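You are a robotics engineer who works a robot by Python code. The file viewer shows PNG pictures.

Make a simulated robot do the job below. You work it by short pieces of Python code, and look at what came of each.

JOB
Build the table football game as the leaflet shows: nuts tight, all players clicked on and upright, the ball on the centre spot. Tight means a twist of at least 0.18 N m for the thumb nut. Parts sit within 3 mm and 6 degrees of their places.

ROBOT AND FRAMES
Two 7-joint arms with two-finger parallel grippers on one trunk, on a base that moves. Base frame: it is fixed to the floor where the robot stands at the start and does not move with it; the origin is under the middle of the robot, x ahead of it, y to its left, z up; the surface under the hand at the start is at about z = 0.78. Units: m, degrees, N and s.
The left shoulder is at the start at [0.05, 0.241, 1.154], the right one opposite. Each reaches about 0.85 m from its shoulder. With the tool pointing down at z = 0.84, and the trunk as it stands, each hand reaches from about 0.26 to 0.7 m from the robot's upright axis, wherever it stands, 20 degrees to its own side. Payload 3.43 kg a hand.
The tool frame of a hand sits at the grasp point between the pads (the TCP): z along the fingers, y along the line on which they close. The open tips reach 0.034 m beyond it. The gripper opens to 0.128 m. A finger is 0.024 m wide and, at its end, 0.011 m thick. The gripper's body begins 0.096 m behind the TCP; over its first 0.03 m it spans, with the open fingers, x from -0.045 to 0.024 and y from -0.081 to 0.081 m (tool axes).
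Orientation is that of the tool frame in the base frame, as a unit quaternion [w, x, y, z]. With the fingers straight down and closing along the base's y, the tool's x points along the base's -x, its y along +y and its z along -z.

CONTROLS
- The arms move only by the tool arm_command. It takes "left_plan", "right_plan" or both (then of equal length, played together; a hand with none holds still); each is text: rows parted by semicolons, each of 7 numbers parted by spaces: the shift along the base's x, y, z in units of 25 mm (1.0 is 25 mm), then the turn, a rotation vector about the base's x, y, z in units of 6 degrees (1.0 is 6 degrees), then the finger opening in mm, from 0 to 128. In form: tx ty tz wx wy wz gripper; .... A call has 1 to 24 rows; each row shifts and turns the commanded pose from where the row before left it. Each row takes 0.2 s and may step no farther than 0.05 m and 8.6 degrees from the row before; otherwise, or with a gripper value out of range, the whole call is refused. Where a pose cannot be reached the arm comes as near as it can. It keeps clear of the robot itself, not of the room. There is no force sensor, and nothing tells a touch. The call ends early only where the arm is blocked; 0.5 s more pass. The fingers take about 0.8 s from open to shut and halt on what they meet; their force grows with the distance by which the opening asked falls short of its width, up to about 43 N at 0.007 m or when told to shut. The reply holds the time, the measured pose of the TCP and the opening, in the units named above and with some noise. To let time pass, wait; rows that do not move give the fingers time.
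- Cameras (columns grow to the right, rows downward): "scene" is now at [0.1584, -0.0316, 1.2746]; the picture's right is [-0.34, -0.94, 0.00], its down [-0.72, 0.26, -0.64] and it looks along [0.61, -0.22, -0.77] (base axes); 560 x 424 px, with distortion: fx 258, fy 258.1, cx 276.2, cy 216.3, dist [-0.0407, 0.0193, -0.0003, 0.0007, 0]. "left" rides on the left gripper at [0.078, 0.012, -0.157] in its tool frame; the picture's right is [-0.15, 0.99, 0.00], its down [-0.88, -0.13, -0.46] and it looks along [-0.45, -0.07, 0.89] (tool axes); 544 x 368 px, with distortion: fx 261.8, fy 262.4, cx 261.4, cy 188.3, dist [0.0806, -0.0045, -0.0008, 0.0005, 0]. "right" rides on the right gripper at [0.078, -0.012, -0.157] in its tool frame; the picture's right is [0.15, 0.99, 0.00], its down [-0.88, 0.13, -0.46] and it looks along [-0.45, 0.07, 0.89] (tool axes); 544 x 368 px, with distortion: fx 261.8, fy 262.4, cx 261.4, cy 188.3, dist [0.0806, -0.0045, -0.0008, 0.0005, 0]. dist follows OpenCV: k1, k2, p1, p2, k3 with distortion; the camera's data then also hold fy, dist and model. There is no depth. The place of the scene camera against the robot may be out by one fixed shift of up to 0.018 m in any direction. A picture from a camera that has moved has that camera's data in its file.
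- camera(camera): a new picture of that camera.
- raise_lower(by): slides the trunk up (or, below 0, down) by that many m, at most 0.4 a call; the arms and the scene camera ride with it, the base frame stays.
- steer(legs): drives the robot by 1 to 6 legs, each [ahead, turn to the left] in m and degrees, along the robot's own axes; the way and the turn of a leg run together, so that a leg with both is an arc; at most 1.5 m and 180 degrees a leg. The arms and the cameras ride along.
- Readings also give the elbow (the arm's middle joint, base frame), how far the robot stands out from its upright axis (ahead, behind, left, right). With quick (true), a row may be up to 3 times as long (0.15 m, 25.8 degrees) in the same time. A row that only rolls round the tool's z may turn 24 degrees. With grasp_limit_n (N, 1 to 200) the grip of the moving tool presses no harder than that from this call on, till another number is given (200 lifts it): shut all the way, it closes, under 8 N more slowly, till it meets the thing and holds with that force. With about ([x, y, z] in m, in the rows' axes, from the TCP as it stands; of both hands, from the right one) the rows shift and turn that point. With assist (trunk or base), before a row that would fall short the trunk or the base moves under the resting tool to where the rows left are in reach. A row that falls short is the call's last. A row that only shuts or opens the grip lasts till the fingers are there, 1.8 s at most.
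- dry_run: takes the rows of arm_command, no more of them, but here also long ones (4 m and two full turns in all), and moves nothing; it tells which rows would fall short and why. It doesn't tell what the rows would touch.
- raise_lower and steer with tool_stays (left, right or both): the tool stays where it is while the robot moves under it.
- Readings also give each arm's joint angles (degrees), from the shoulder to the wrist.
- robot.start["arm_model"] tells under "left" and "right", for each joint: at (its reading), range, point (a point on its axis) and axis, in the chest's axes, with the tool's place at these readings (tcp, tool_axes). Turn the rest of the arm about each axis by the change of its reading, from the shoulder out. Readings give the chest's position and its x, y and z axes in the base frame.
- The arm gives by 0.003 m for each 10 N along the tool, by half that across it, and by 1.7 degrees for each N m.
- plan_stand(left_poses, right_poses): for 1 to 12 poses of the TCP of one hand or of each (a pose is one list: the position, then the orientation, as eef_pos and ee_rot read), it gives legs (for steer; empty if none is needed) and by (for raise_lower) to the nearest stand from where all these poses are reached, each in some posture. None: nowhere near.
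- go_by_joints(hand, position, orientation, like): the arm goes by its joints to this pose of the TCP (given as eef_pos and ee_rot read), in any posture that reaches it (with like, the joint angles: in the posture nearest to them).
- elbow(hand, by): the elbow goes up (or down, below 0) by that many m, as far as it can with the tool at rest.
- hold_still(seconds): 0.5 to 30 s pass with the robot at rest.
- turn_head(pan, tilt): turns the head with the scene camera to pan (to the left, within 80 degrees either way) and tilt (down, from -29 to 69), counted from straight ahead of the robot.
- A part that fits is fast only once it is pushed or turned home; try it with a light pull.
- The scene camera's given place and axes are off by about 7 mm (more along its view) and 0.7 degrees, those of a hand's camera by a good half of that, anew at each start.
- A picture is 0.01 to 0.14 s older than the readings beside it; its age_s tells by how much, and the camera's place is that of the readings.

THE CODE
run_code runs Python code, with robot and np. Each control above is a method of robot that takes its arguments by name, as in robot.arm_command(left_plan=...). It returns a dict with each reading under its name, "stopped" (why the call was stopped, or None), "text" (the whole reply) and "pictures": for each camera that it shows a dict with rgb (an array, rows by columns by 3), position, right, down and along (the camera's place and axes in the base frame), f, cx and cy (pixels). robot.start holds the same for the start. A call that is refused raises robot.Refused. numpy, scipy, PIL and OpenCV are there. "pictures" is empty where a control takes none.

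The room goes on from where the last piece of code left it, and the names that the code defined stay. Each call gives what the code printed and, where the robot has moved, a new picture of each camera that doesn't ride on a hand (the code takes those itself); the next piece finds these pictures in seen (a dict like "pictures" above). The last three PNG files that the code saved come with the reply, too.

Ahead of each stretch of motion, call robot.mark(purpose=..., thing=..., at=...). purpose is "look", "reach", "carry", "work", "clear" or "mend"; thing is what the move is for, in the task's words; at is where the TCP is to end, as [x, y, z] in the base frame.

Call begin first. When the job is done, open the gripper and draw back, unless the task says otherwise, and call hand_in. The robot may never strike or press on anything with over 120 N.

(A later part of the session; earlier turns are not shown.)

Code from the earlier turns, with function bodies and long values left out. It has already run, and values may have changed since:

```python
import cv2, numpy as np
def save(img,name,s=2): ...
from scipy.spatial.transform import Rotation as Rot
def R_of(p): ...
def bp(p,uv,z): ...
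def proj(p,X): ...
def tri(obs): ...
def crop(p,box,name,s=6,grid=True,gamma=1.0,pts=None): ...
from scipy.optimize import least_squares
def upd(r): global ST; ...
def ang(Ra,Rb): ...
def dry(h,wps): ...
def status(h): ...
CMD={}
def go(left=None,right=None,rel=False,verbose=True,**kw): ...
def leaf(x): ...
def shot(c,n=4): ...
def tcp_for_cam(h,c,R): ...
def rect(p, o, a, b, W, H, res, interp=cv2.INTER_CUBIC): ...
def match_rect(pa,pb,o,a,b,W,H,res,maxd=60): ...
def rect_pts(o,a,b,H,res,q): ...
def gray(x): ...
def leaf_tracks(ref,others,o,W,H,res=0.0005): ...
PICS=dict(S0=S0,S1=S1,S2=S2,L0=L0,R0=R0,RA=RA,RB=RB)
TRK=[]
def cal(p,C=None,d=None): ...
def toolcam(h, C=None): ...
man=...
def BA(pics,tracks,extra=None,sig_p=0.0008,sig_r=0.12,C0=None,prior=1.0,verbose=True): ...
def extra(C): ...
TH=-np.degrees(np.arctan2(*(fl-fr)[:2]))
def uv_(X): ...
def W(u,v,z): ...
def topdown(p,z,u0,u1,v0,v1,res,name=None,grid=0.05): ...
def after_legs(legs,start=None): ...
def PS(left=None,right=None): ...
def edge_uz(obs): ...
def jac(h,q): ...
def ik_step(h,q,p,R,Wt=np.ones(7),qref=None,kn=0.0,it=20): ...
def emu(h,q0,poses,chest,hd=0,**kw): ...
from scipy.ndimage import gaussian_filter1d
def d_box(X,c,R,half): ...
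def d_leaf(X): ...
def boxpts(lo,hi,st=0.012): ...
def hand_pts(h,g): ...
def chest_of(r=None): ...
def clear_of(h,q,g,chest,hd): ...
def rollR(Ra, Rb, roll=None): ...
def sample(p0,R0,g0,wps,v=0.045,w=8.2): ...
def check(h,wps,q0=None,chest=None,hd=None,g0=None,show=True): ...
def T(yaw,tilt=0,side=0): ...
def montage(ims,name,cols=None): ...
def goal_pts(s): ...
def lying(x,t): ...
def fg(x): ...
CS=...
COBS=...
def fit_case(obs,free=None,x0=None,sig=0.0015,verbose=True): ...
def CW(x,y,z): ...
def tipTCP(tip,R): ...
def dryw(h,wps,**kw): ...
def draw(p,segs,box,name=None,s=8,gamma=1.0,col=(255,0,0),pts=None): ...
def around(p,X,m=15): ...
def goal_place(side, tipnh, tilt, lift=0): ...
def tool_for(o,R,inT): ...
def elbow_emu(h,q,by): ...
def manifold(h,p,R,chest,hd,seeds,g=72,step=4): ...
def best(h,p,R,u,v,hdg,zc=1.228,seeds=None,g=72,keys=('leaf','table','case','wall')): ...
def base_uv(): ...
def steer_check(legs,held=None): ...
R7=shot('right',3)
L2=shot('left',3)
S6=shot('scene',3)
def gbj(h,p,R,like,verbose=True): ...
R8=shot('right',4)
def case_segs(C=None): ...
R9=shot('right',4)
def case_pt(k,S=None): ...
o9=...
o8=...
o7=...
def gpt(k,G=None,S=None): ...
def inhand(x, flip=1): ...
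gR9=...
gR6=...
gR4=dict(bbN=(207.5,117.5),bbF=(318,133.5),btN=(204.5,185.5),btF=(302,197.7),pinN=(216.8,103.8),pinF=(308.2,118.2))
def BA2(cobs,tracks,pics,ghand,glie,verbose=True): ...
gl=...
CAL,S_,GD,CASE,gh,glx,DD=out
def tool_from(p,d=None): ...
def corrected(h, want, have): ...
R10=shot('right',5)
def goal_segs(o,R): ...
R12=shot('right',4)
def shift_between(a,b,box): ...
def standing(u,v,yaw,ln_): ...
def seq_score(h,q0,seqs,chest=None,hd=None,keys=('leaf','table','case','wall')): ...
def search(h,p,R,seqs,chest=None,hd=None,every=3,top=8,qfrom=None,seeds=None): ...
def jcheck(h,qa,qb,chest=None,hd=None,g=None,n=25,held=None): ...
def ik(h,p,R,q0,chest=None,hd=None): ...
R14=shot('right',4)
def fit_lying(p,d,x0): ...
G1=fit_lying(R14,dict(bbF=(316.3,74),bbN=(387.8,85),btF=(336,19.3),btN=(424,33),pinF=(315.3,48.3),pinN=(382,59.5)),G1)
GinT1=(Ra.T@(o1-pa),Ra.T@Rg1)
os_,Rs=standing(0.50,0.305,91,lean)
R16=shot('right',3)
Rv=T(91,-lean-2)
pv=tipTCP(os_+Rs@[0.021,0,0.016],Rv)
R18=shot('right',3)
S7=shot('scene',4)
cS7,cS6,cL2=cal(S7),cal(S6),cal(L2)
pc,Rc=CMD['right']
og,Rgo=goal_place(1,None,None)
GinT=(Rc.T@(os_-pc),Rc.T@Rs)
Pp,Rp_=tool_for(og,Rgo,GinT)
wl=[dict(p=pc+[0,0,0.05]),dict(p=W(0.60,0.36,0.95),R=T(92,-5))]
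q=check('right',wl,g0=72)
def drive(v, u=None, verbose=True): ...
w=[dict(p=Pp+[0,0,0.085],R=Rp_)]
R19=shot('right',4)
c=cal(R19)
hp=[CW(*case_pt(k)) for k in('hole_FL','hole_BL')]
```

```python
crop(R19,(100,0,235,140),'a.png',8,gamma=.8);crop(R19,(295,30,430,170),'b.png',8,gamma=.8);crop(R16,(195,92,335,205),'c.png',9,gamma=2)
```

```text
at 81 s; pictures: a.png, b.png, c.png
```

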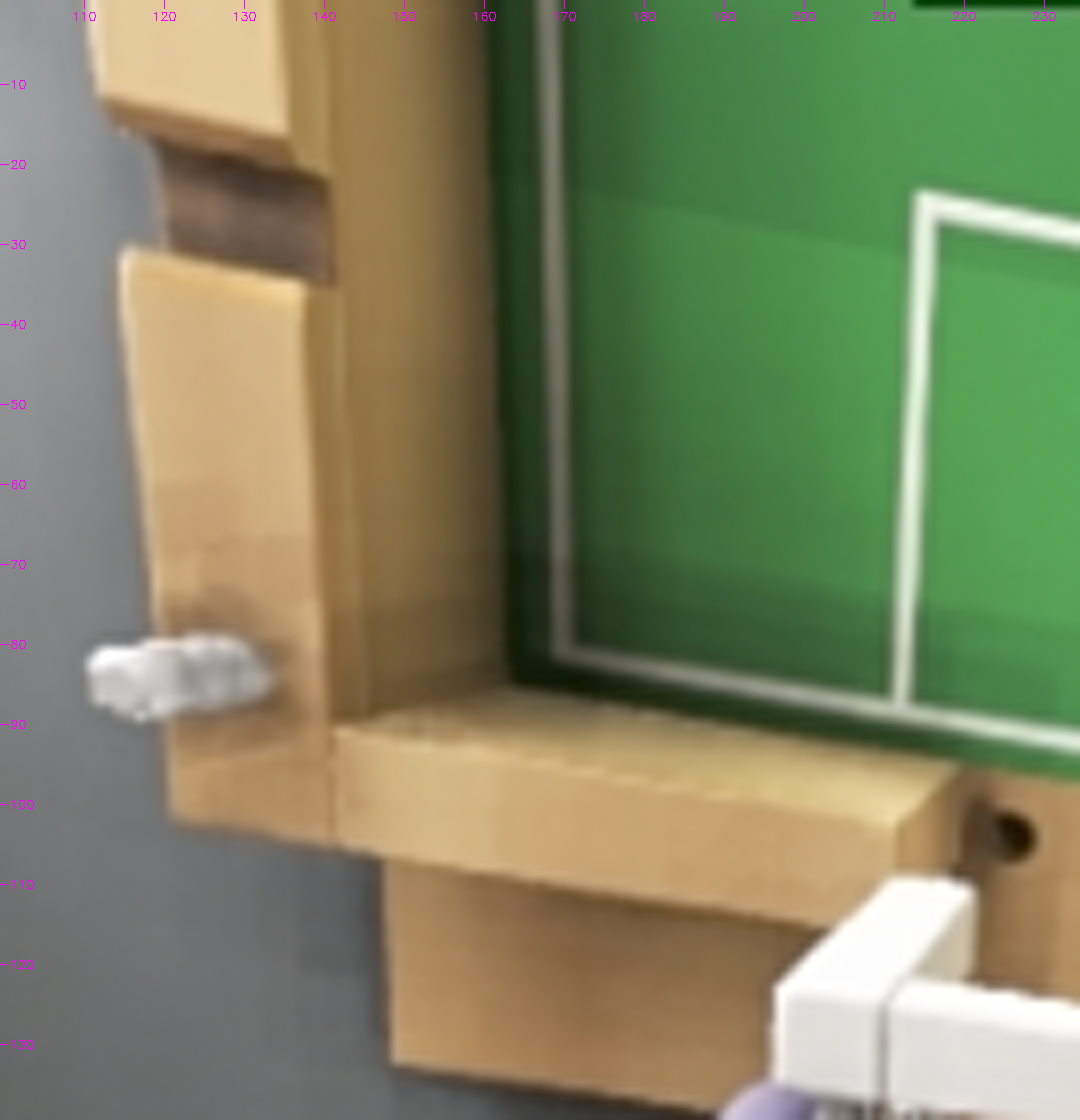

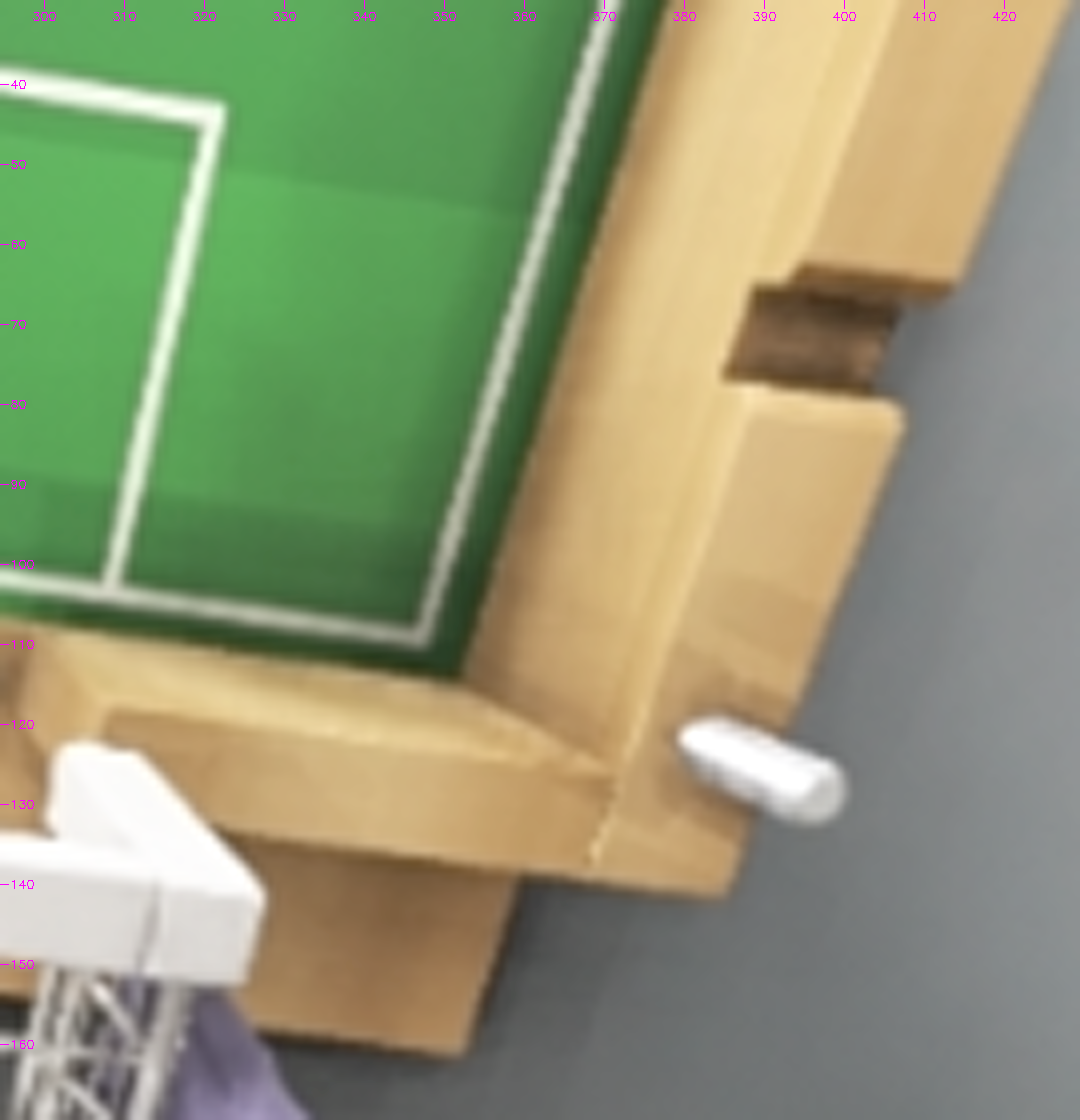

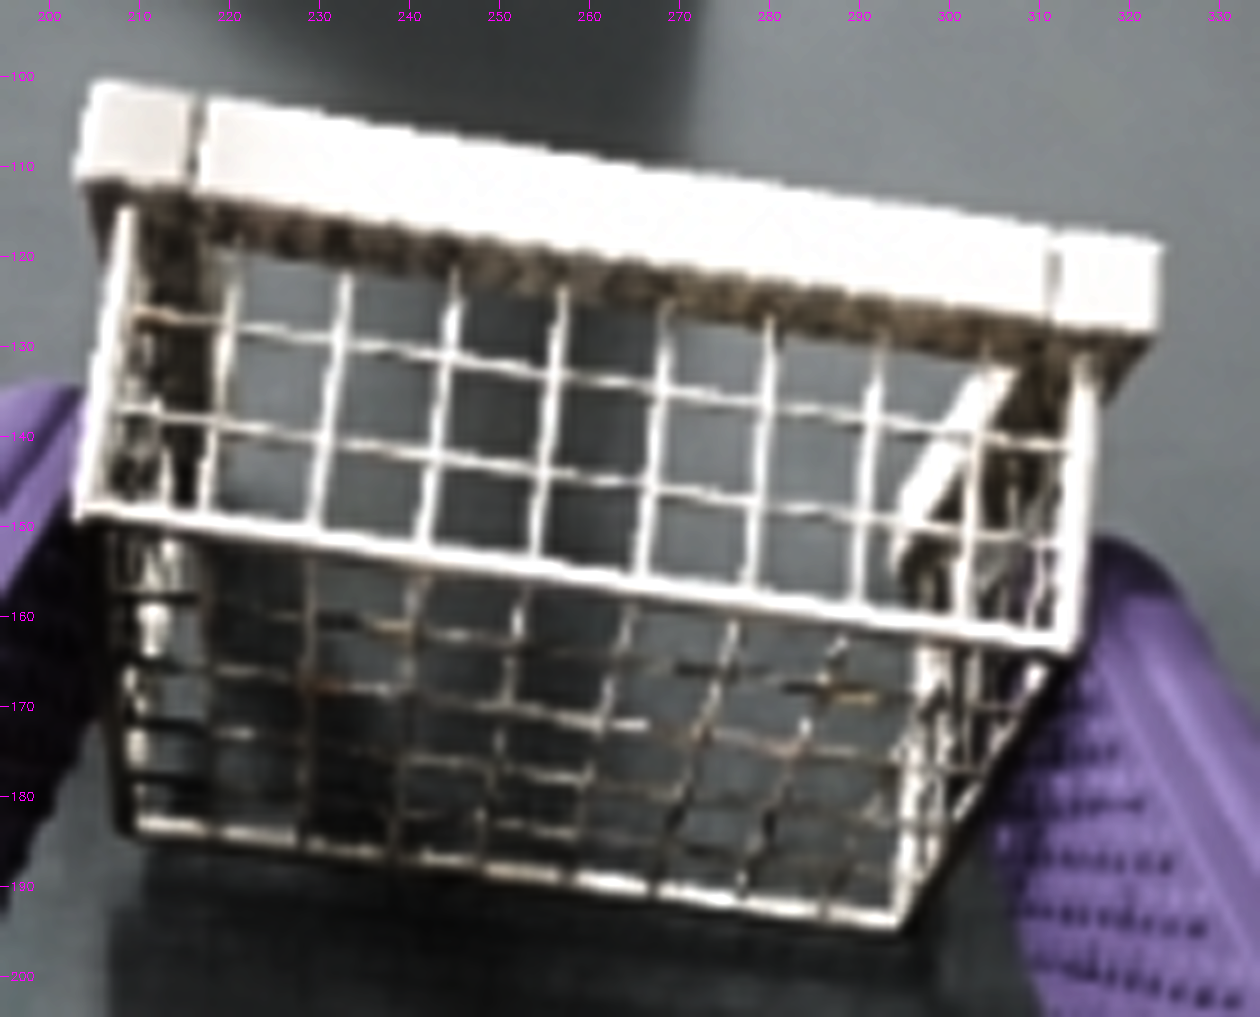

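```python
def gpt(k,G=None,S=None):
    G=G or GD;S=S or CS;s=1 if k[-1]=='N' else -1;t=G['t']
    return np.array(dict(bb=[G['d1'],G['wn'],G['h0']],bt=[G['d2'],G['wn'],G['H2']],pt=[-t/2,G['wo'],G['H']],pin=[0,S['xh'],-G['L']],seam=[-t/2,G['wo']-t,G['H']],pb=[t/2,G['wo'],G['H']],fo=[-t/2,G['wo'],0],fi=[-t/2,G['wo']-t,0])[k[:-1]])*[1,s,1]
def inhand(x,flip=None):
    flip=flip or (1 if x[2]<200 else -1);a=np.radians(x[2]%360 if x[2]>=200 else x[2])
    n=np.array([np.sin(a)*flip,0,-np.cos(a)]);h=np.array([-np.cos(a)*flip,0,-np.sin(a)])
    return np.array([x[0],0,x[1]]),np.array([n,np.cross(h,n),h]).T
o19=dict(hole_BL=(226,104),hole_FL=(291.3,114.3),boxg_BL=(212.2,88),boxg_FL=(308.2,103.2),box_FL=(321.2,43.3),box_BL=(215.2,24.7),corner_BL=(169.8,81),corner_FL=(347,109),walltop_BL=(120.7,101.8),walltop_FL=(385,141.8),basetop_BL=(148.3,132.2),basetop_FL=(352.5,161.6),gaptopi_BL=(211.3,102.3),gaptopi_FL=(307.7,117.8),studtop_BL=(114.3,85),studtop_FL=(396.3,128.7),intop_BL=(141,90.3),intop_FL=(371,126.5),inbot_BL=(163,85.3),inbot_FL=(352.3,114.7),gapboti_BL=(219.5,94.7),studbase_BL=(129.5,83),studbase_FL=(382.7,122.7))
gR19=dict(ptF=(196.5,123.3),ptN=(327.3,141.5),pbF=(196.3,134.8),pbN=(325,152.2),foF=(211,109.2),foN=(311.5,123.5),fiF=(220.7,110.3),fiN=(302,122.2),btF=(203,169.5),btN=(308.3,183.5),seamF=(210.3,125),seamN=(314.2,139.5))
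gR16=dict(ptF=(205,100.3),ptN=(323.7,118.5),pbF=(202.7,111),pbN=(322.7,128.5),btF=(203.8,148.3),btN=(313.3,162.7),bbF=(208.7,183),bbN=(294.5,194.2),seamF=(216.7,102),seamN=(311.7,116.7))
COBS2=COBS+[(R7,o7),(R8,o8),(R9,o9),(R19,o19)]
GH=[([-0.0005,0.0629,50],gR9),([-0.0037,0.0594,53.6],gR6),([0.022,0.05,13],gR4),([GinT1[0][0],GinT1[0][2],410],gR16),([GinT[0][0],GinT[0][2],448],gR19)]
gl[0]=(glx[0],gl[0][1]);gl[1]=(G1,gl[1][1]+[(R14,dict(bbF=(316.3,74),bbN=(387.8,85),btF=(336,19.3),btN=(424,33)))])
out=BA2(COBS2,TRK+man,PICS,GH,gl)
```

```text
{'trk': 0.24, 'case': 0.86, 'hand': 0.93, 'lie': 0.95, 'fing': 0.86, 'pri': 0.55}
left mm [-4.0581  1.491  -1.7333] deg [-0.1877 -0.2592 -0.0621] sd [0.8996 0.982  1.1397] [0.2051 0.1727 0.1392]
right mm [ 3.0146  4.5239 11.5433] deg [-0.0537  0.1129  0.1031] sd [0.2041 0.4104 0.6326] [0.0611 0.0566 0.0452]
scene mm [-4.0387  2.9273  0.1621] deg [-0.0274 -0.1287 -0.1806] sd [0.8758 3.5853 3.635 ] [0.0774 0.0798 0.074 ]
case [0.8189 0.516  1.8676 0.7828] {'a': 114.9, 'bl': 226.7, 'wl': 188.6, 't': 16.5, 'tb': 12.5, 'hw': 67.0, 'gp': 41.8, 'xs': 106.8, 'ys': 173.0, 'zs': 91.9, 'xh': 34.6, 'yh': 184.9, 'n1': 44.7, 'n2': 134.3, 'te': 11.5, 'px': 50.0, 'py': 118.6, 'gl': 172.0, 'tl': 91.8, 'nw': 5.3}
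{'wn': 34.7, 'd1': 37.5, 'd2': 26.1, 'H2': 48.0, 'wo': 38.8, 'H': 51.7, 'L': 8.1, 't': 7.3, 'h0': 1.6} [[  0.0002   0.0633  48.8965]
 [ -0.003    0.0601  52.2682]
 [  0.0231   0.0521  12.6722]
 [  0.0009   0.0632 409.6515]
 [  0.0228   0.0562 447.9738]] [  0.4762   0.3302 -63.31     0.4758   0.553  -89.5426]
[[ 0.11 -0.32  0.81  0.01  0.06  0.06]
 [ 0.17  0.29 -0.55  0.05 -0.01 -0.1 ]
 [ 0.16  0.07 -0.15 -0.02  0.03  0.02]
 [-0.09  0.25  0.15  0.    0.02  0.04]
 [ 0.35 -0.47 -0.15  0.07 -0.08  0.09]
 [-0.97 -0.72 -1.08 -0.07  0.09 -0.02]
 [-0.44  1.17  0.64 -0.02  0.02  0.02]
 [-0.5  -0.03 -0.14  0.03 -0.01  0.02]
 [-0.79  1.22 -0.41  0.05 -0.04  0.09]
 [ 1.16 -0.04  0.3   0.06  0.01 -0.06]
 [ 0.65 -0.25 -0.29 -0.07 -0.14  0.08]
 [ 0.41  0.57  0.32 -0.02 -0.12  0.02]
 [ 0.07 -1.28  0.25 -0.02 -0.06  0.04]
 [-0.22 -0.27 -0.02 -0.02  0.02  0.01]
 [ 0.19 -0.43  0.31 -0.04 -0.02 -0.03]
 [-0.26  0.23  0.01  0.01  0.01  0.01]]
hand res [ 0.2  0.1  0.4  0.3 -0.3 -1.1 -0.   0.4  0.1  0.2  1.  -0.1 -0.   0.  -0.3  0.1  0.1  0.  -0.7 -0.1  0.   0.  -0.2  0.2 -0.6 -1.1  0.3  0.6  0.   0.4  0.7
 -0.5 -0.3  0.1 -1.5  0.2 -0.2 -0.  -0.8 -0.2 -0.1 -0.3 -0.1  0.  -0.2  0.1 -0.8  0.4  0.2  0.1  0.1 -0.3 -0.4  0.1 -0.1  0.   0.2 -0.1  0.1  0.4  0.8 -0.7
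 -0.6 -0.   0.3  0.   0.8  0.  -0.5  0.3  0.9  0.3  0.5 -0.7 -0.   0.1  0.3  0.3 -0.8  1.1  0.5 -0.4  0.2  0.4  0.6  0.   0.5  0.4 -0.1 -0.4  0.1 -0.3 -0.5
 -0.5  1.1  0.4] fing [ 0.0783 -0.7861  0.4796  0.7023 -0.5826 -0.7421 -0.9275  0.1595  0.4782 -0.2029  0.8587  2.8647 -0.8679 -0.0708 -1.9291  0.3888]
at 81 s; pictures: none, as the robot has not moved
```

```python
CAL,S_,GD,CASE,gh,glx,DD=out;CS.update(S_);ZT=0.7825
GinT=inhand(gh[4]);d_=[d for p,d in DD if p is R19][0];have=tool_from(R19,d_)
print('have-cmd',(have[0]-CMD['right'][0])*1e3,ang(have[1],CMD['right'][1]))
og,Rgo=goal_place(1,None,None);want=tool_for(og,Rgo,GinT);Pp,Rp_=corrected('right',want,have)
f,b=hand_pts('right',72);fc=(f@want[1].T+want[0]-CASE['c'])@CASE['R'];m=fc[:,2]<CS['hw'];print('finger to wall',fc[m,1].min()-CS['wl'],'lowest',fc[:,2].min())
w=[dict(p=Pp+[0,0,0.072],R=Rp_,n=1),dict(p=Pp+[0,0,0.014],v=0.018)]
r=go(right=w,rel=True)
R20=shot('right',5);c=cal(R20);t=tool_from(R20);hp=[CW(*case_pt(k)) for k in('hole_FL','hole_BL')]
print(CASE['R'].T@(t[0]-want[0])*1e3,np.degrees(Rot.from_matrix(CASE['R'].T@t[1]@want[1].T@CASE['R']).as_rotvec()))
pins=[t[0]+t[1]@(GinT[0]+GinT[1]@gpt(k)) for k in('pinN','pinF')]
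draw(c,case_segs(),(60,20,460,200),'a.png',3.5,pts=hp+[CW(*case_pt(k)) for k in('boxg_BL','boxg_FL','corner_BL','corner_FL')]);draw(c,[],(190,90,335,160),'b.png',10,gamma=1.3,pts=hp+pins)
```

```text
have-cmd [-1.0783  0.1731  2.0968] 0.13835461405554314
finger to wall 0.007846587524951737 lowest 0.03344816137406814
right p [1.0319 0.3509 0.8654] grip 71.9 q [71.7, 67.0, -89.9, 41.3, 97.3, -75.3, -28.5] elbow [0.8031, 0.1872, 1.1834] chest 1.228 | err mm [-0.4346  1.2128  2.8192] deg 0.36 rows 6 t 83.1
[-0.4792  0.7682 15.183 ] [0.168  0.0348 0.1165]
at 83 s; pictures: scene, a.png, b.png
```

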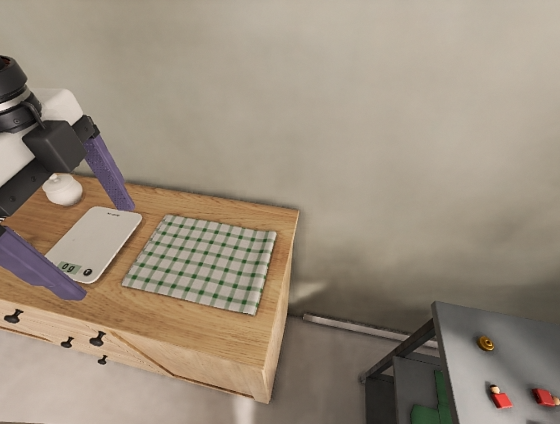

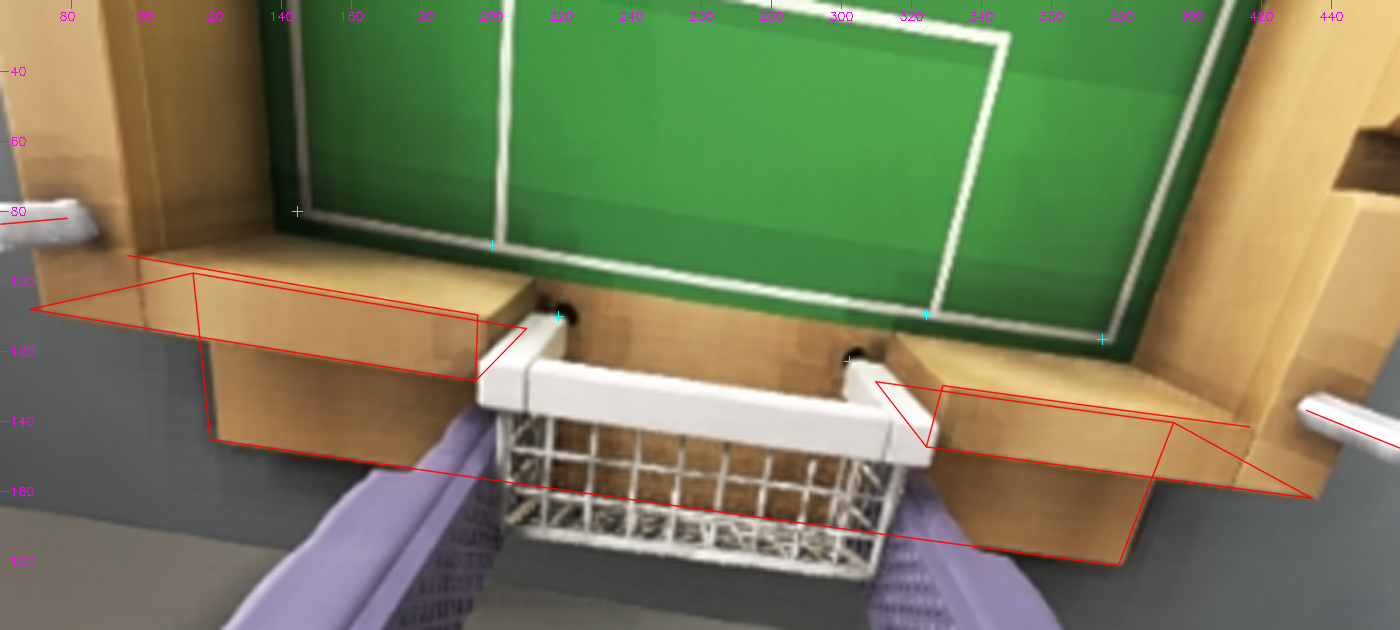

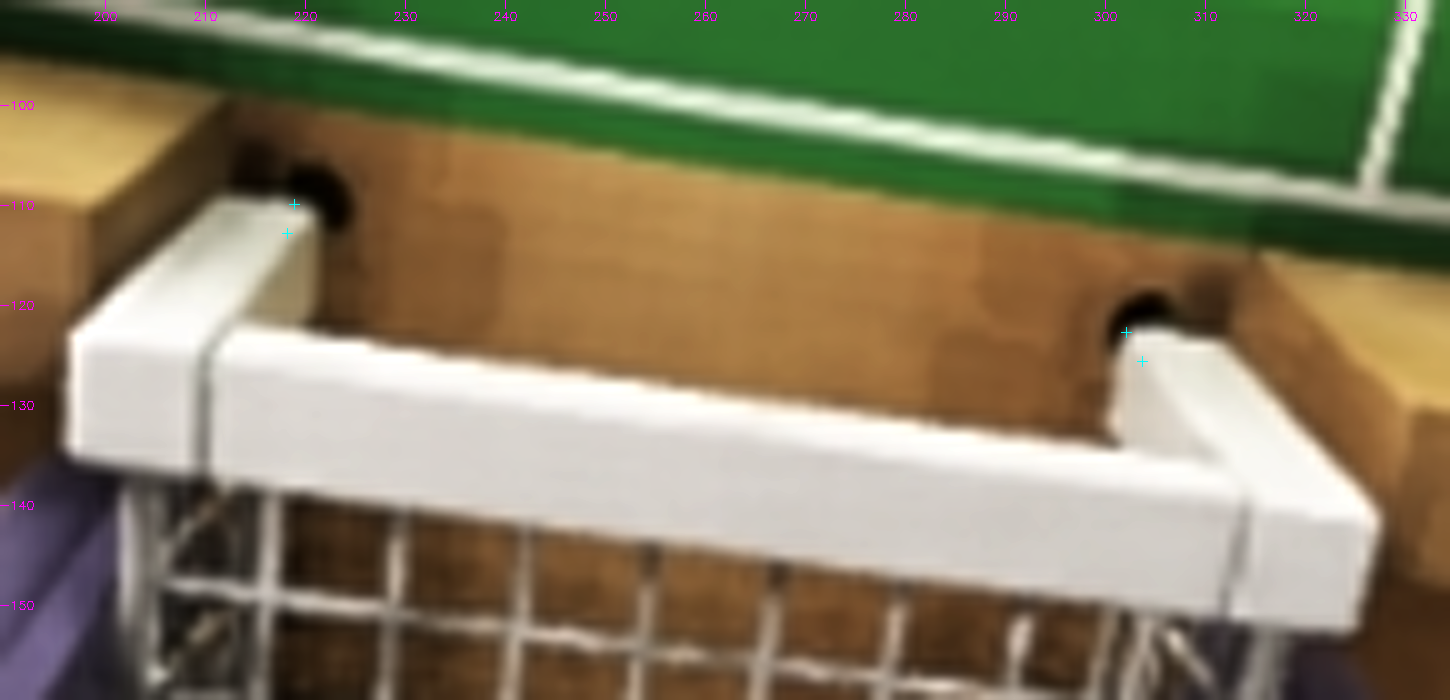

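```python
from scipy.ndimage import map_coordinates
CS.update(rc=0.029)
def pitch_samples(S=None,st=0.004):
    S=S or CS;P=[];Tn=[];K=[]
    def line(A,B,key,n):
        for s in (np.arange(n)+.5)/n: P.append(np.array(A)+s*(np.array(B)-np.array(A)));d=np.array(B)-np.array(A);Tn.append(d/np.linalg.norm(d))
    for s in(-1,1):
        line((s*S['tl'],-.168),(s*S['tl'],.168),'tl',84);line((-.088,s*S['gl']),(.088,s*S['gl']),'gl',44);line((-.046,s*S['py']),(.046,s*S['py']),'py',23)
        for s2 in(-1,1): line((s2*S['px'],s*.123),(s2*S['px'],s*.168),'px',11)
        line((s*.006,0),(s*.025,0),'h',5);line((s*.034,0),(s*.088,0),'h',13)
    for a in np.radians(np.arange(0,360,8)):
        if abs(np.sin(a))>0.2: P.append(S['rc']*np.array([np.cos(a),np.sin(a)]));Tn.append([-np.sin(a),np.cos(a)])
    return np.c_[np.array(P),np.full(len(P),S['tb'])],np.c_[np.array(Tn),np.zeros(len(P))]
def ridges(c,C,win=4.0):
    P,Tn=pitch_samples();X=P@C['R'].T+C['c'];uv=proj(c,X);t=proj(c,X+0.001*Tn@C['R'].T)-uv;t/=np.linalg.norm(t,axis=1,keepdims=True)+1e-12;n=np.c_[-t[:,1],t[:,0]]
    Nw=np.cross([0,0,1.],Tn)@C['R'].T;wpx=np.abs(((proj(c,X+0.0023*Nw)-uv)*n).sum(1))
    im=c['rgb'].astype(np.float32);H,Wd=im.shape[:2];out=[]
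    for i in range(len(X)):
        if not(6<uv[i,0]<Wd-7 and 6<uv[i,1]<H-7) or wpx[i]<0.8: continue
        hw=max(2.0,wpx[i]*0.5+1.5);s=np.arange(-win-hw-1,win+hw+1.01,0.25)
        pr=np.mean([[map_coordinates(im[...,k],[uv[i,1]+s*n[i,1]+o*t[i,1],uv[i,0]+s*n[i,0]+o*t[i,0]],order=1,mode='nearest') for k in range(3)] for o in(-1,0,1)],0)
        val=(pr[0]+pr[2])/2;k=int(round(hw/0.25));sc=gaussian_filter1d(val,2)[k:-k]-np.maximum(val[:-2*k],val[2*k:]);j=int(np.argmax(sc))+k
        if abs(s[j])>win or sc.max()<18: continue
        a,b=pr[:,j-k],pr[:,j+k]
        if min(a[1]/(max(a[0],a[2])+4),b[1]/(max(b[0],b[2])+4))<1.15: continue
        seg=val[j-k:j+k+1]-np.linspace(val[j-k],val[j+k],2*k+1);seg=np.maximum(seg-0.25*seg.max(),0);s0=(seg*s[j-k:j+k+1]).sum()/seg.sum()
        out.append((i,*(uv[i]+s0*n[i]),*n[i]))
    return np.array(out).reshape(-1,5)
def locate(p,C=None,sp=0.003,sr=0.15,pts=None,verbose=True,win=4.0,syaw=None):
    # corrects the picture's pose against the case; stores it in p['d']
    C=C or CASE;d=np.zeros(6);P,_=pitch_samples();X=P@C['R'].T+C['c'];sg=np.r_[[sp]*3,np.radians([sr,sr,syaw or sr])]
    for it in range(3):
        ob=ridges(cal(p,None,d),C,win if it==0 else 2.0);idx=ob[:,0].astype(int)
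        def f(x):
            c=cal(p,None,x);r=[((proj(c,X[idx])-ob[:,1:3])*ob[:,3:]).sum(1)/0.4] if len(idx) else []
            if pts: r.append((proj(c,np.array([C['c']+C['R']@case_pt(k) for k in pts]))-np.array(list(pts.values()))).ravel()/0.4)
            return np.concatenate(r+[x/sg])
        s=least_squares(f,d,x_scale=sg,loss='soft_l1',f_scale=1.0);d=s.x
    e=s.fun[:len(idx)]*.4;cov=np.linalg.inv(s.jac.T@s.jac);p['d']=d;p['ob']=ob
    if verbose: print('locate: n',len(idx),'rms %.2f'%(np.sqrt(np.mean(e**2)) if len(e) else -1),'d mm (case axes)',(C['R'].T@d[:3]*1e3).round(2),'deg',np.degrees(C['R'].T@d[3:]).round(2),'sd',(np.sqrt(np.diag(cov))[:3]*1e3).round(2))
    return d
def cam(p): return cal(p,None,p.get('d'))
LP=[R7,R8,R9,R10,R12,R14,R19,R20]
for p in LP: locate(p)
# refine the line positions
ks=['tl','gl','px','py','rc']
def f(x):
    S=dict(CS);S.update(zip(ks,x[:5]));P,_=pitch_samples(S);X=P@CASE['R'].T+CASE['c'];r=[]
    for p,d in zip(LP,x[5:].reshape(-1,6)):
        ob=p['ob'];r+=[((proj(cal(p,None,d),X[ob[:,0].astype(int)])-ob[:,1:3])*ob[:,3:]).sum(1)/0.4,d/np.r_[[.0012]*3,np.radians([.15]*3)]]
    return np.concatenate(r+[(x[:5]-[CS[k] for k in ks])/0.0005])
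s=least_squares(f,np.r_[[CS[k] for k in ks],np.ravel([p['d'] for p in LP])],x_scale=0.001,loss='soft_l1');print(dict(zip(ks,(s.x[:5]*1e3).round(2))));print(np.c_[s.x[5:].reshape(-1,6)[:,:3]@CASE['R']*1e3,np.degrees(s.x[5:].reshape(-1,6)[:,3:]@CASE['R'])].round(2))
```

```text
locate: n 141 rms 0.79 d mm (case axes) [ 0.59 -0.78 -3.09] deg [ 0.13 -0.23 -0.04] sd [1.16 1.11 1.02]
locate: n 142 rms 0.40 d mm (case axes) [0.08 1.53 0.35] deg [-0.33 -0.15 -0.16] sd [0.81 0.5  0.65]
locate: n 81 rms 0.41 d mm (case axes) [0.47 1.23 0.15] deg [-0.07 -0.08  0.01] sd [0.68 0.43 0.82]
locate: n 96 rms 0.06 d mm (case axes) [0.72 0.63 0.16] deg [ 0.02 -0.03  0.04] sd [0.92 0.79 0.97]
locate: n 85 rms 0.39 d mm (case axes) [0.42 0.23 0.82] deg [-0.06 -0.16  0.01] sd [1.06 0.96 1.17]
locate: n 23 rms 0.07 d mm (case axes) [ 1.37 -0.98  0.72] deg [ 0.01 -0.06 -0.  ] sd [2.77 1.52 1.76]
locate: n 121 rms 0.05 d mm (case axes) [ 0.6  -1.18  0.04] deg [-0.01 -0.08  0.03] sd [0.78 0.74 0.18]
locate: n 114 rms 0.07 d mm (case axes) [ 1.   -0.06  0.17] deg [ 0.01 -0.14 -0.08] sd [0.6  0.57 0.13]
{'tl': np.float64(91.81), 'gl': np.float64(172.61), 'px': np.float64(50.08), 'py': np.float64(119.03), 'rc': np.float64(26.82)}
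[[ 1.21 -0.11 -0.3   0.07  0.   -0.08]
 [ 0.24  0.25 -0.17 -0.18 -0.13 -0.15]
 [ 0.48  0.3  -0.11  0.02 -0.08 -0.  ]
 [ 0.45  0.05  0.08  0.04 -0.05  0.02]
 [ 0.59  0.01  0.25  0.03 -0.13  0.02]
 [ 0.63 -0.42  0.38  0.03 -0.13 -0.06]
 [ 0.45 -0.58  0.29 -0.03 -0.11  0.03]
 [ 0.82  0.34  0.39  0.04 -0.18 -0.09]]
at 83 s; pictures: none, as the robot has not moved
```

```python
CS.update(zip(ks,s.x[:5]))
import inspect
def locate(p,C=None,sp=0.002,sr=0.15,pts=None,verbose=True,win=4.0,syaw=None,sig=0.2):
    C=C or CASE;d=np.zeros(6);P,_=pitch_samples();X=P@C['R'].T+C['c'];sg=np.r_[[sp]*3,np.radians([sr,sr,syaw or sr])]
    for it in range(3):
        ob=ridges(cal(p,None,d),C,win if it==0 else 2.0);idx=ob[:,0].astype(int)
        def f(x):
            c=cal(p,None,x);r=[((proj(c,X[idx])-ob[:,1:3])*ob[:,3:]).sum(1)/sig] if len(idx) else []
            if pts: r.append((proj(c,np.array([C['c']+C['R']@case_pt(k) for k in pts]))-np.array(list(pts.values()))).ravel()/0.4)
            return np.concatenate(r+[x/sg])
        s=least_squares(f,d,x_scale=sg,loss='soft_l1',f_scale=1.0);d=s.x
    e=s.fun[:len(idx)]*sig;cov=np.linalg.inv(s.jac.T@s.jac);p['d']=d;p['ob']=ob
    if verbose: print('locate: n',len(idx),'rms %.2f'%(np.sqrt(np.mean(e**2)) if len(e) else -1),'d mm',(C['R'].T@d[:3]*1e3).round(2),'deg',np.degrees(C['R'].T@d[3:]).round(2),'sd',(np.sqrt(np.diag(cov))[:3]*1e3).round(2))
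    return d
def tool_from(p,d=None):
    c=cal(p,None,p.get('d') if d is None else d);t=toolcam(p['cam']);R=R_of(c)@R_of(t).T;return c['position']-R@t['position'],R
def rel_err(have,want):
    print('have-want (case axes) mm',(CASE['R'].T@(have[0]-want[0])*1e3).round(2),'deg',np.degrees(CASE['R'].T@Rot.from_matrix(have[1]@want[1].T).as_rotvec()).round(2))
locate(R20);have=tool_from(R20);rel_err(have,want)
pe,Re=corrected('right',want,have)
robot.mark(purpose='work',thing='goal',at=list(map(float,pe)))
r=go(right=[dict(p=pe+[0,0,0.0115],R=Re,n=1,blend=0),dict(p=pe+[0,0,0.004],n=2)],rel=True)
R21=shot('right',4);locate(R21);have=tool_from(R21);rel_err(have,want)
print('goal in hand',shift_between(R20,R21,(200,125,320,150)))
draw(cam(R21),[],(190,90,335,160),'b.png',10,gamma=1.3,pts=hp)
```

```text
locate: n 114 rms 0.06 d mm [0.56 0.38 0.41] deg [ 0.03 -0.24 -0.1 ] sd [0.39 0.5  0.07]
have-want (case axes) mm [ 0.83  1.25 15.59] deg [ 0.2  -0.21  0.02]
right p [1.0314 0.3503 0.8547] grip 71.9 q [70.1, 66.1, -89.8, 40.2, 97.7, -74.3, -28.7] elbow [0.8033, 0.1906, 1.1794] chest 1.228 | err mm [0.2935 1.4727 3.7128] deg 0.25 rows 3 t 84.3
locate: n 113 rms 0.07 d mm [ 0.12 -0.24  0.47] deg [ 0.03 -0.25 -0.02] sd [0.35 0.46 0.06]
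have-want (case axes) mm [-0.66  0.4   3.98] deg [-0.17 -0.25 -0.06]
goal in hand (array([0.16, 0.11], dtype=float32), 0.993)
at 84 s; pictures: scene, b.png
```

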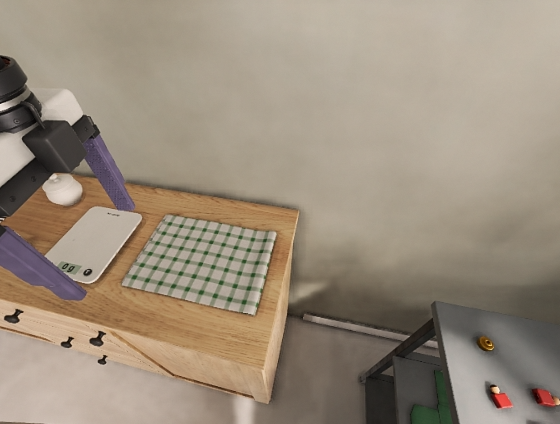

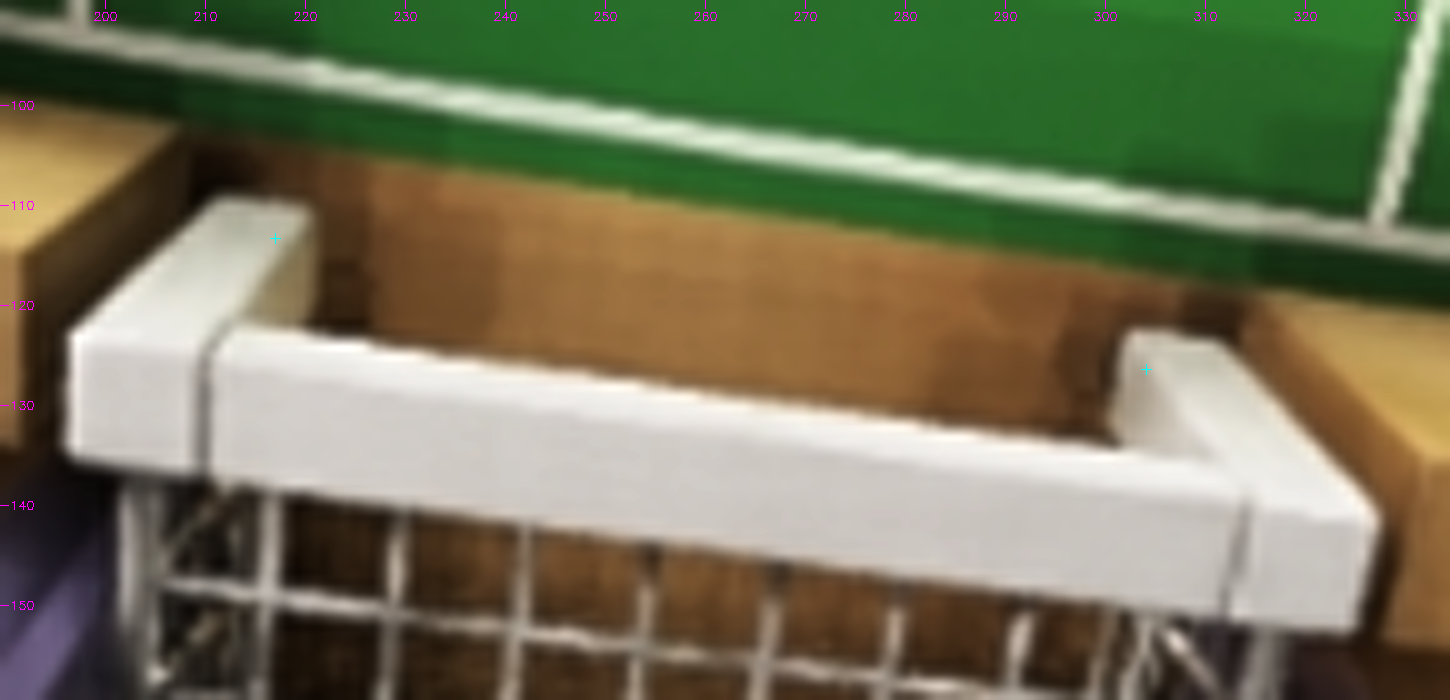

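```python
r=go(right=[dict(p=pe+[0,0,-0.003],n=3,blend=0)],rel=True)
R22=shot('right',4);locate(R22);have=tool_from(R22);rel_err(have,want);print('goal in hand',shift_between(R21,R22,(200,125,320,150)))
robot.mark(purpose='clear',thing='goal',at=list(map(float,pe+[0,0,0.1])))
r=go(right=[dict(g=88,n=1,gnow=True)],rel=True)
R23=shot('right',4);locate(R23);rel_err(tool_from(R23),want)
draw(cam(R23),goal_segs(og,Rgo),(170,80,350,200),'a.png',7,gamma=1.3,pts=[og+Rgo@gpt(k) for k in('foN','foF','fiN','fiF','pbN','pbF')])
```

```text
right p [1.0298 0.3504 0.8501] grip 71.9 q [69.2, 65.6, -89.6, 39.4, 98.1, -73.6, -29.1] elbow [0.7999, 0.1936, 1.1734] chest 1.228 | err mm [-1.3065  1.5727  6.1128] deg 0.25 rows 3 t 85.1
locate: n 111 rms 0.07 d mm [-0.74 -0.89  1.48] deg [ 0.02 -0.28 -0.06] sd [0.34 0.48 0.06]
have-want (case axes) mm [-0.68  0.35 -1.52] deg [-0.11 -0.26 -0.07]
goal in hand (array([0.18, 0.08], dtype=float32), 0.993)
right p [1.0307 0.35   0.847 ] grip 87.8 q [69.1, 65.5, -89.6, 39.2, 98.2, -73.5, -29.2] elbow [0.7982, 0.1919, 1.1738] chest 1.228 | err mm [-0.4065  1.1727  3.0128] deg 0.25 rows 1 t 85.8
locate: n 112 rms 0.07 d mm [-0.19  0.63  0.1 ] deg [ 0.01 -0.25 -0.1 ] sd [0.33 0.46 0.06]
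have-want (case axes) mm [-0.54 -0.06 -2.64] deg [-0.14 -0.23 -0.09]
at 86 s; pictures: scene, a.png
```

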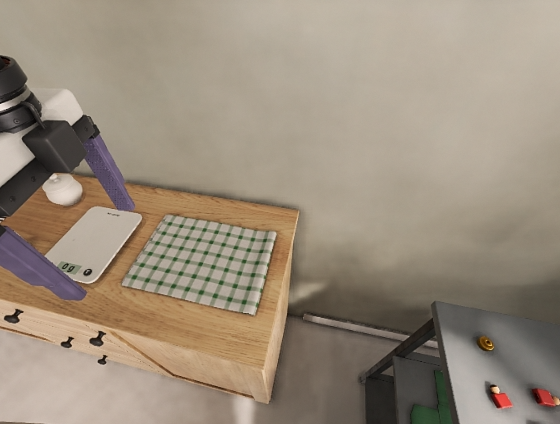

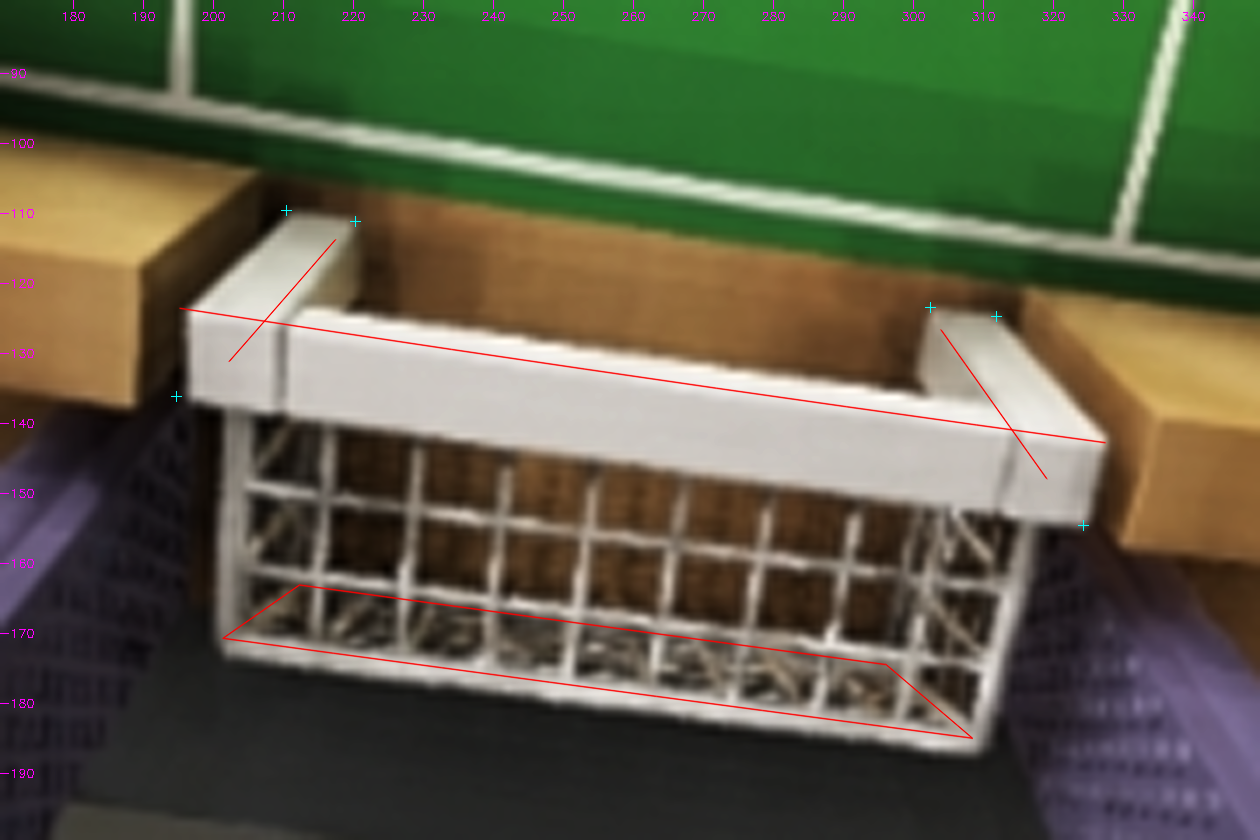

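```python
pc,Rc=CMD['right']
w=[dict(p=pc+[0,0,0.08]),dict(p=W(0.84,0.52,1.03),R=T(90),g=60)]
q=check('right',w)
for vv in np.arange(0.3,-0.21,-0.1):
    c,el=clear_of('right',q,60,W(0.146,vv,1.228),TH+90);print(round(vv,2),{k:round(float(v),3) for k,v in c.items()})
for vv in(-0.2,-0.12,-0.05):
    check('right',[dict(p=W(0.845,0.12,0.82),R=T(90))],q0=q,chest=W(0.146,vv,1.228),g0=40)
```

```text
right rows 9 max err 0.0000 q end [ 87. 110. -81.  83.  91. -96. -28.] elbow [0.684 0.265 1.236] limit margin [ 83.  37.  57.  40.  67.  19. 144.]
   min clearance {'leaf': '0.138@8', 'table': '0.178@0', 'case': '0.090@0', 'wall': '0.186@0', 'fleaf': '0.335@8', 'ftable': '0.050@0'}
0.3 {'leaf': 0.137, 'table': 0.344, 'case': 0.253, 'wall': 0.229, 'fleaf': 0.332, 'ftable': 0.214}
0.2 {'leaf': 0.127, 'table': 0.344, 'case': 0.253, 'wall': 0.229, 'fleaf': 0.247, 'ftable': 0.214}
0.1 {'leaf': 0.128, 'table': 0.344, 'case': 0.253, 'wall': 0.229, 'fleaf': 0.18, 'ftable': 0.214}
-0.0 {'leaf': 0.128, 'table': 0.344, 'case': 0.26, 'wall': 0.229, 'fleaf': 0.15, 'ftable': 0.214}
-0.1 {'leaf': 0.13, 'table': 0.344, 'case': 0.299, 'wall': 0.229, 'fleaf': 0.131, 'ftable': 0.214}
-0.2 {'leaf': 0.118, 'table': 0.344, 'case': 0.362, 'wall': 0.229, 'fleaf': 0.113, 'ftable': 0.214}
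right rows 7 max err 0.0000 q end [  75.   82. -112.   56.  111.  -59.  -32.] elbow [ 0.691 -0.092  1.205] limit margin [ 84.  38.  35.  54.  53.  23. 140.]
   min clearance {'leaf': '0.067@6', 'table': '0.134@6', 'case': '0.160@6', 'wall': '0.225@6', 'fleaf': '0.123@0', 'ftable': '0.003@6'}
right rows 6 max err 0.0000 q end [  82.   96. -119.   69.  106.  -56.  -32.] elbow [ 0.697 -0.084  1.22 ] limit margin [ 84.  37.  28.  61.  58.  23. 140.]
   min clearance {'leaf': '0.076@5', 'table': '0.134@5', 'case': '0.160@5', 'wall': '0.225@5', 'fleaf': '0.130@5', 'ftable': '0.003@5'}
right rows 6 max err 0.0000 q end [  87.  107. -123.   77.  100.  -56.  -34.] elbow [ 0.688 -0.076  1.221] limit margin [ 83.  34.  24.  60.  64.  24. 138.]
   min clearance {'leaf': '0.073@5', 'table': '0.134@5', 'case': '0.160@5', 'wall': '0.225@5', 'fleaf': '0.130@5', 'ftable': '0.003@5'}
at 86 s; pictures: none, as the robot has not moved
```

```python
L4=shot('left',2);save(L4['rgb'],'b.png',2);cL4=cal(L4);print(uv_(bp(cL4,[(0,0),(0,100),(0,170),(150,0)],0)).round(2))
robot.mark(purpose='reach',thing='red keeper rod',at=list(map(float,W(0.845,0.12,0.82))))
r=go(right=w,rel=True)
R24=shot('right',3)
r=drive(-0.12)
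R25=shot('right',4);save(R25['rgb'],'a.png',2.5)
```

```text
[[-0.33 -0.39  0.  ]
 [ 0.02 -0.55  0.  ]
 [ 0.36 -0.69  0.  ]
 [-0.37  0.16  0.  ]]
right p [0.9762 0.1501 1.0342] grip 61.5 q [87.9, 110.3, -80.8, 83.0, 89.9, -97.3, -27.3] elbow [0.7353, -0.0254, 1.2293] chest 1.225 | err mm [-0.3     0.2745  4.2   ] deg 0.17 rows 9 t 88.5
drive None [ 0.1473 -0.1206 90.0072] t 90.9
at 91 s; pictures: scene, b.png, a.png
```

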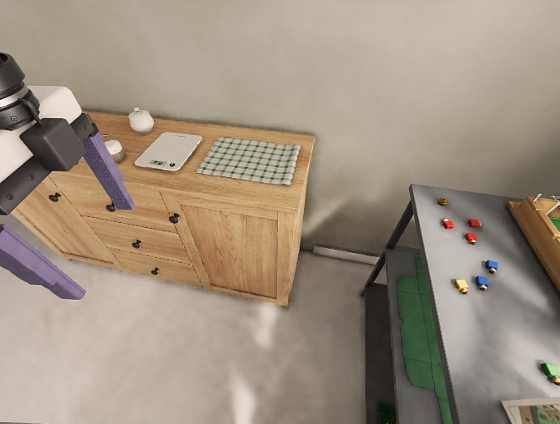

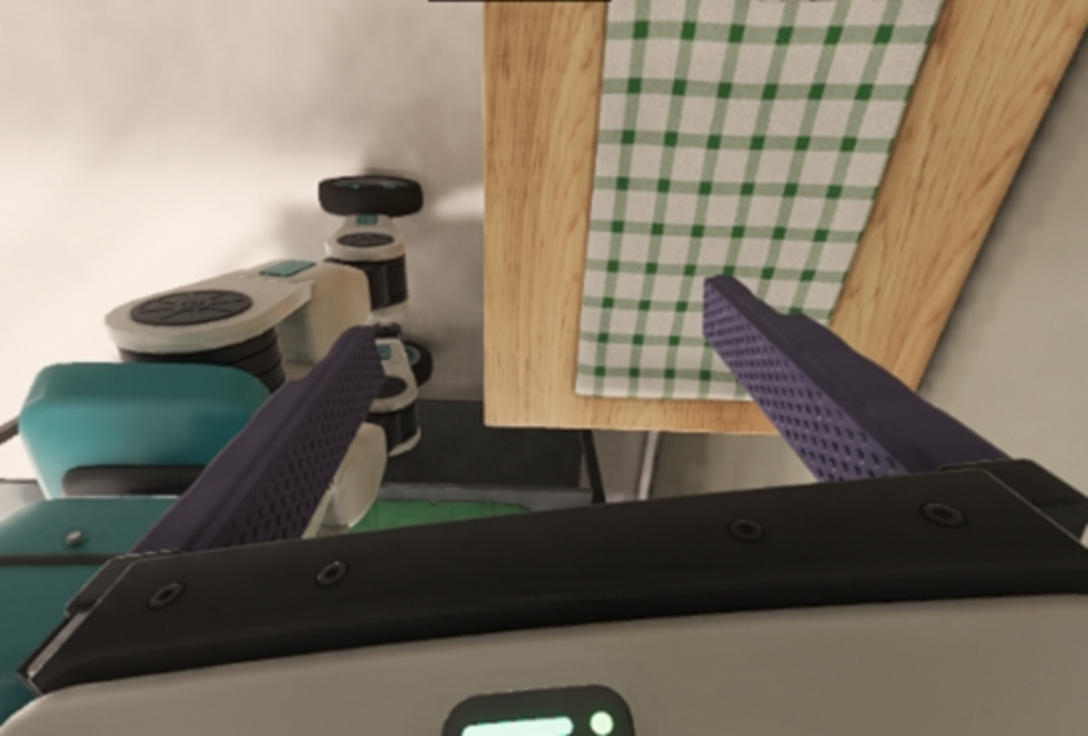

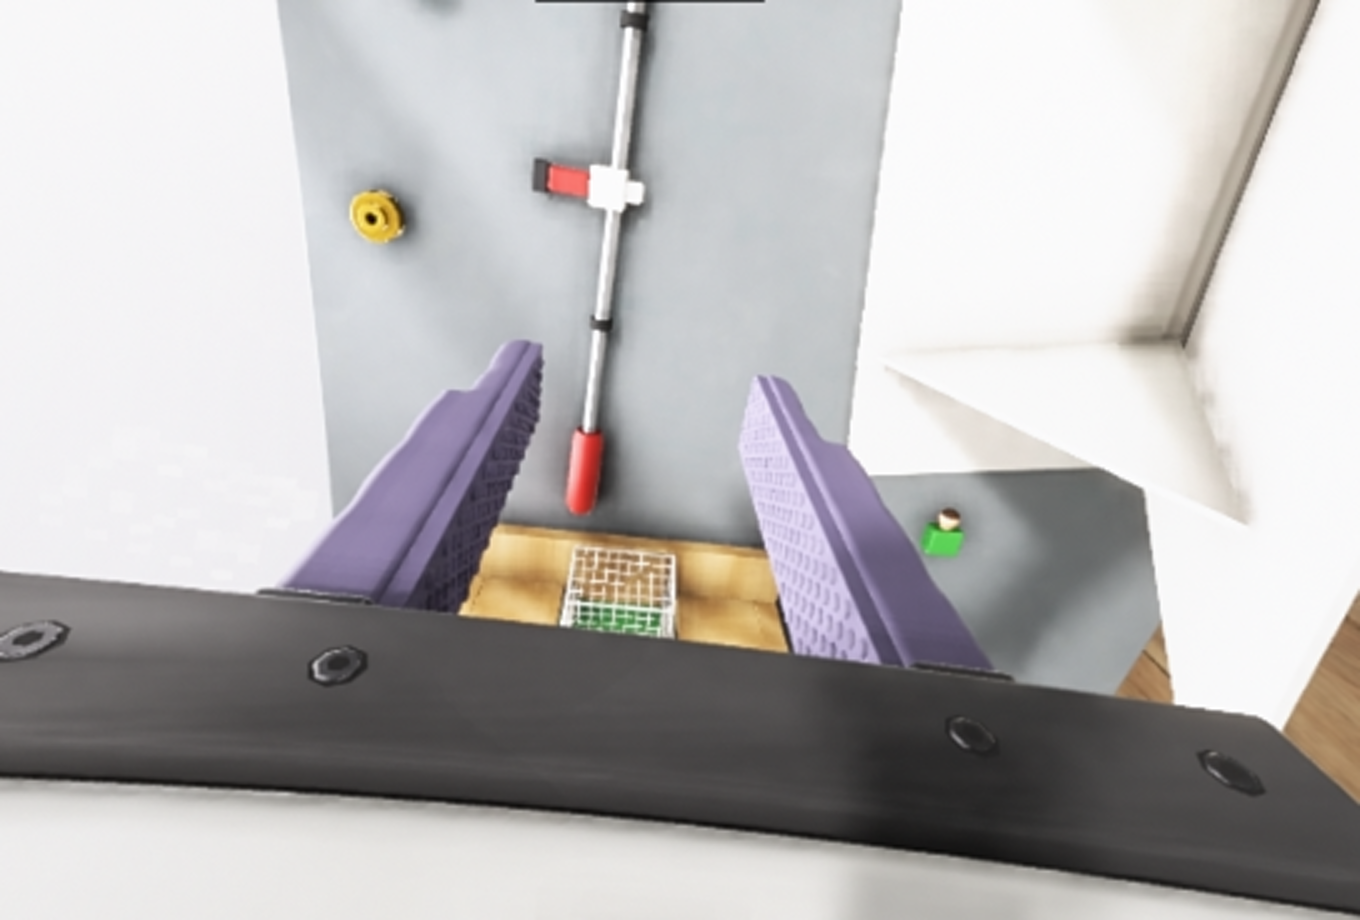

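```python
crop(R25,(195,0,290,110),'a.png',10,gamma=1.5);crop(R25,(200,105,280,215),'b.png',10);c=cam(R25)
for k,u in dict(collar1=(253.5,8),hub=(243.5,74.7),collar2=(240.7,129.5),h0=(235.8,172.5),h1=(232,205.5),foot=(213,69.5),peg=(257.5,77.5),nut=(151,86.5)).items(): print(k,uv_(bp(c,u,ZT+0.008)))
print('leaf base',uv_(bp(c,[(360,0),(340,178),(440,187)],ZT)))
```

```text
collar1 [ 0.8594 -0.0133  0.7905]
hub [0.8636 0.0598 0.7905]
collar2 [0.8596 0.1341 0.7905]
h0 [0.86   0.2053 0.7905]
h1 [0.8603 0.2688 0.7905]
foot [0.9048 0.0597 0.7905]
peg [0.8444 0.0604 0.7905]
nut [0.9872 0.0942 0.7905]
leaf base [[ 0.7327 -0.0387  0.7825]
 [ 0.6862  0.1942  0.7825]
 [ 0.5201  0.1876  0.7825]]
at 91 s; pictures: a.png, b.png
```

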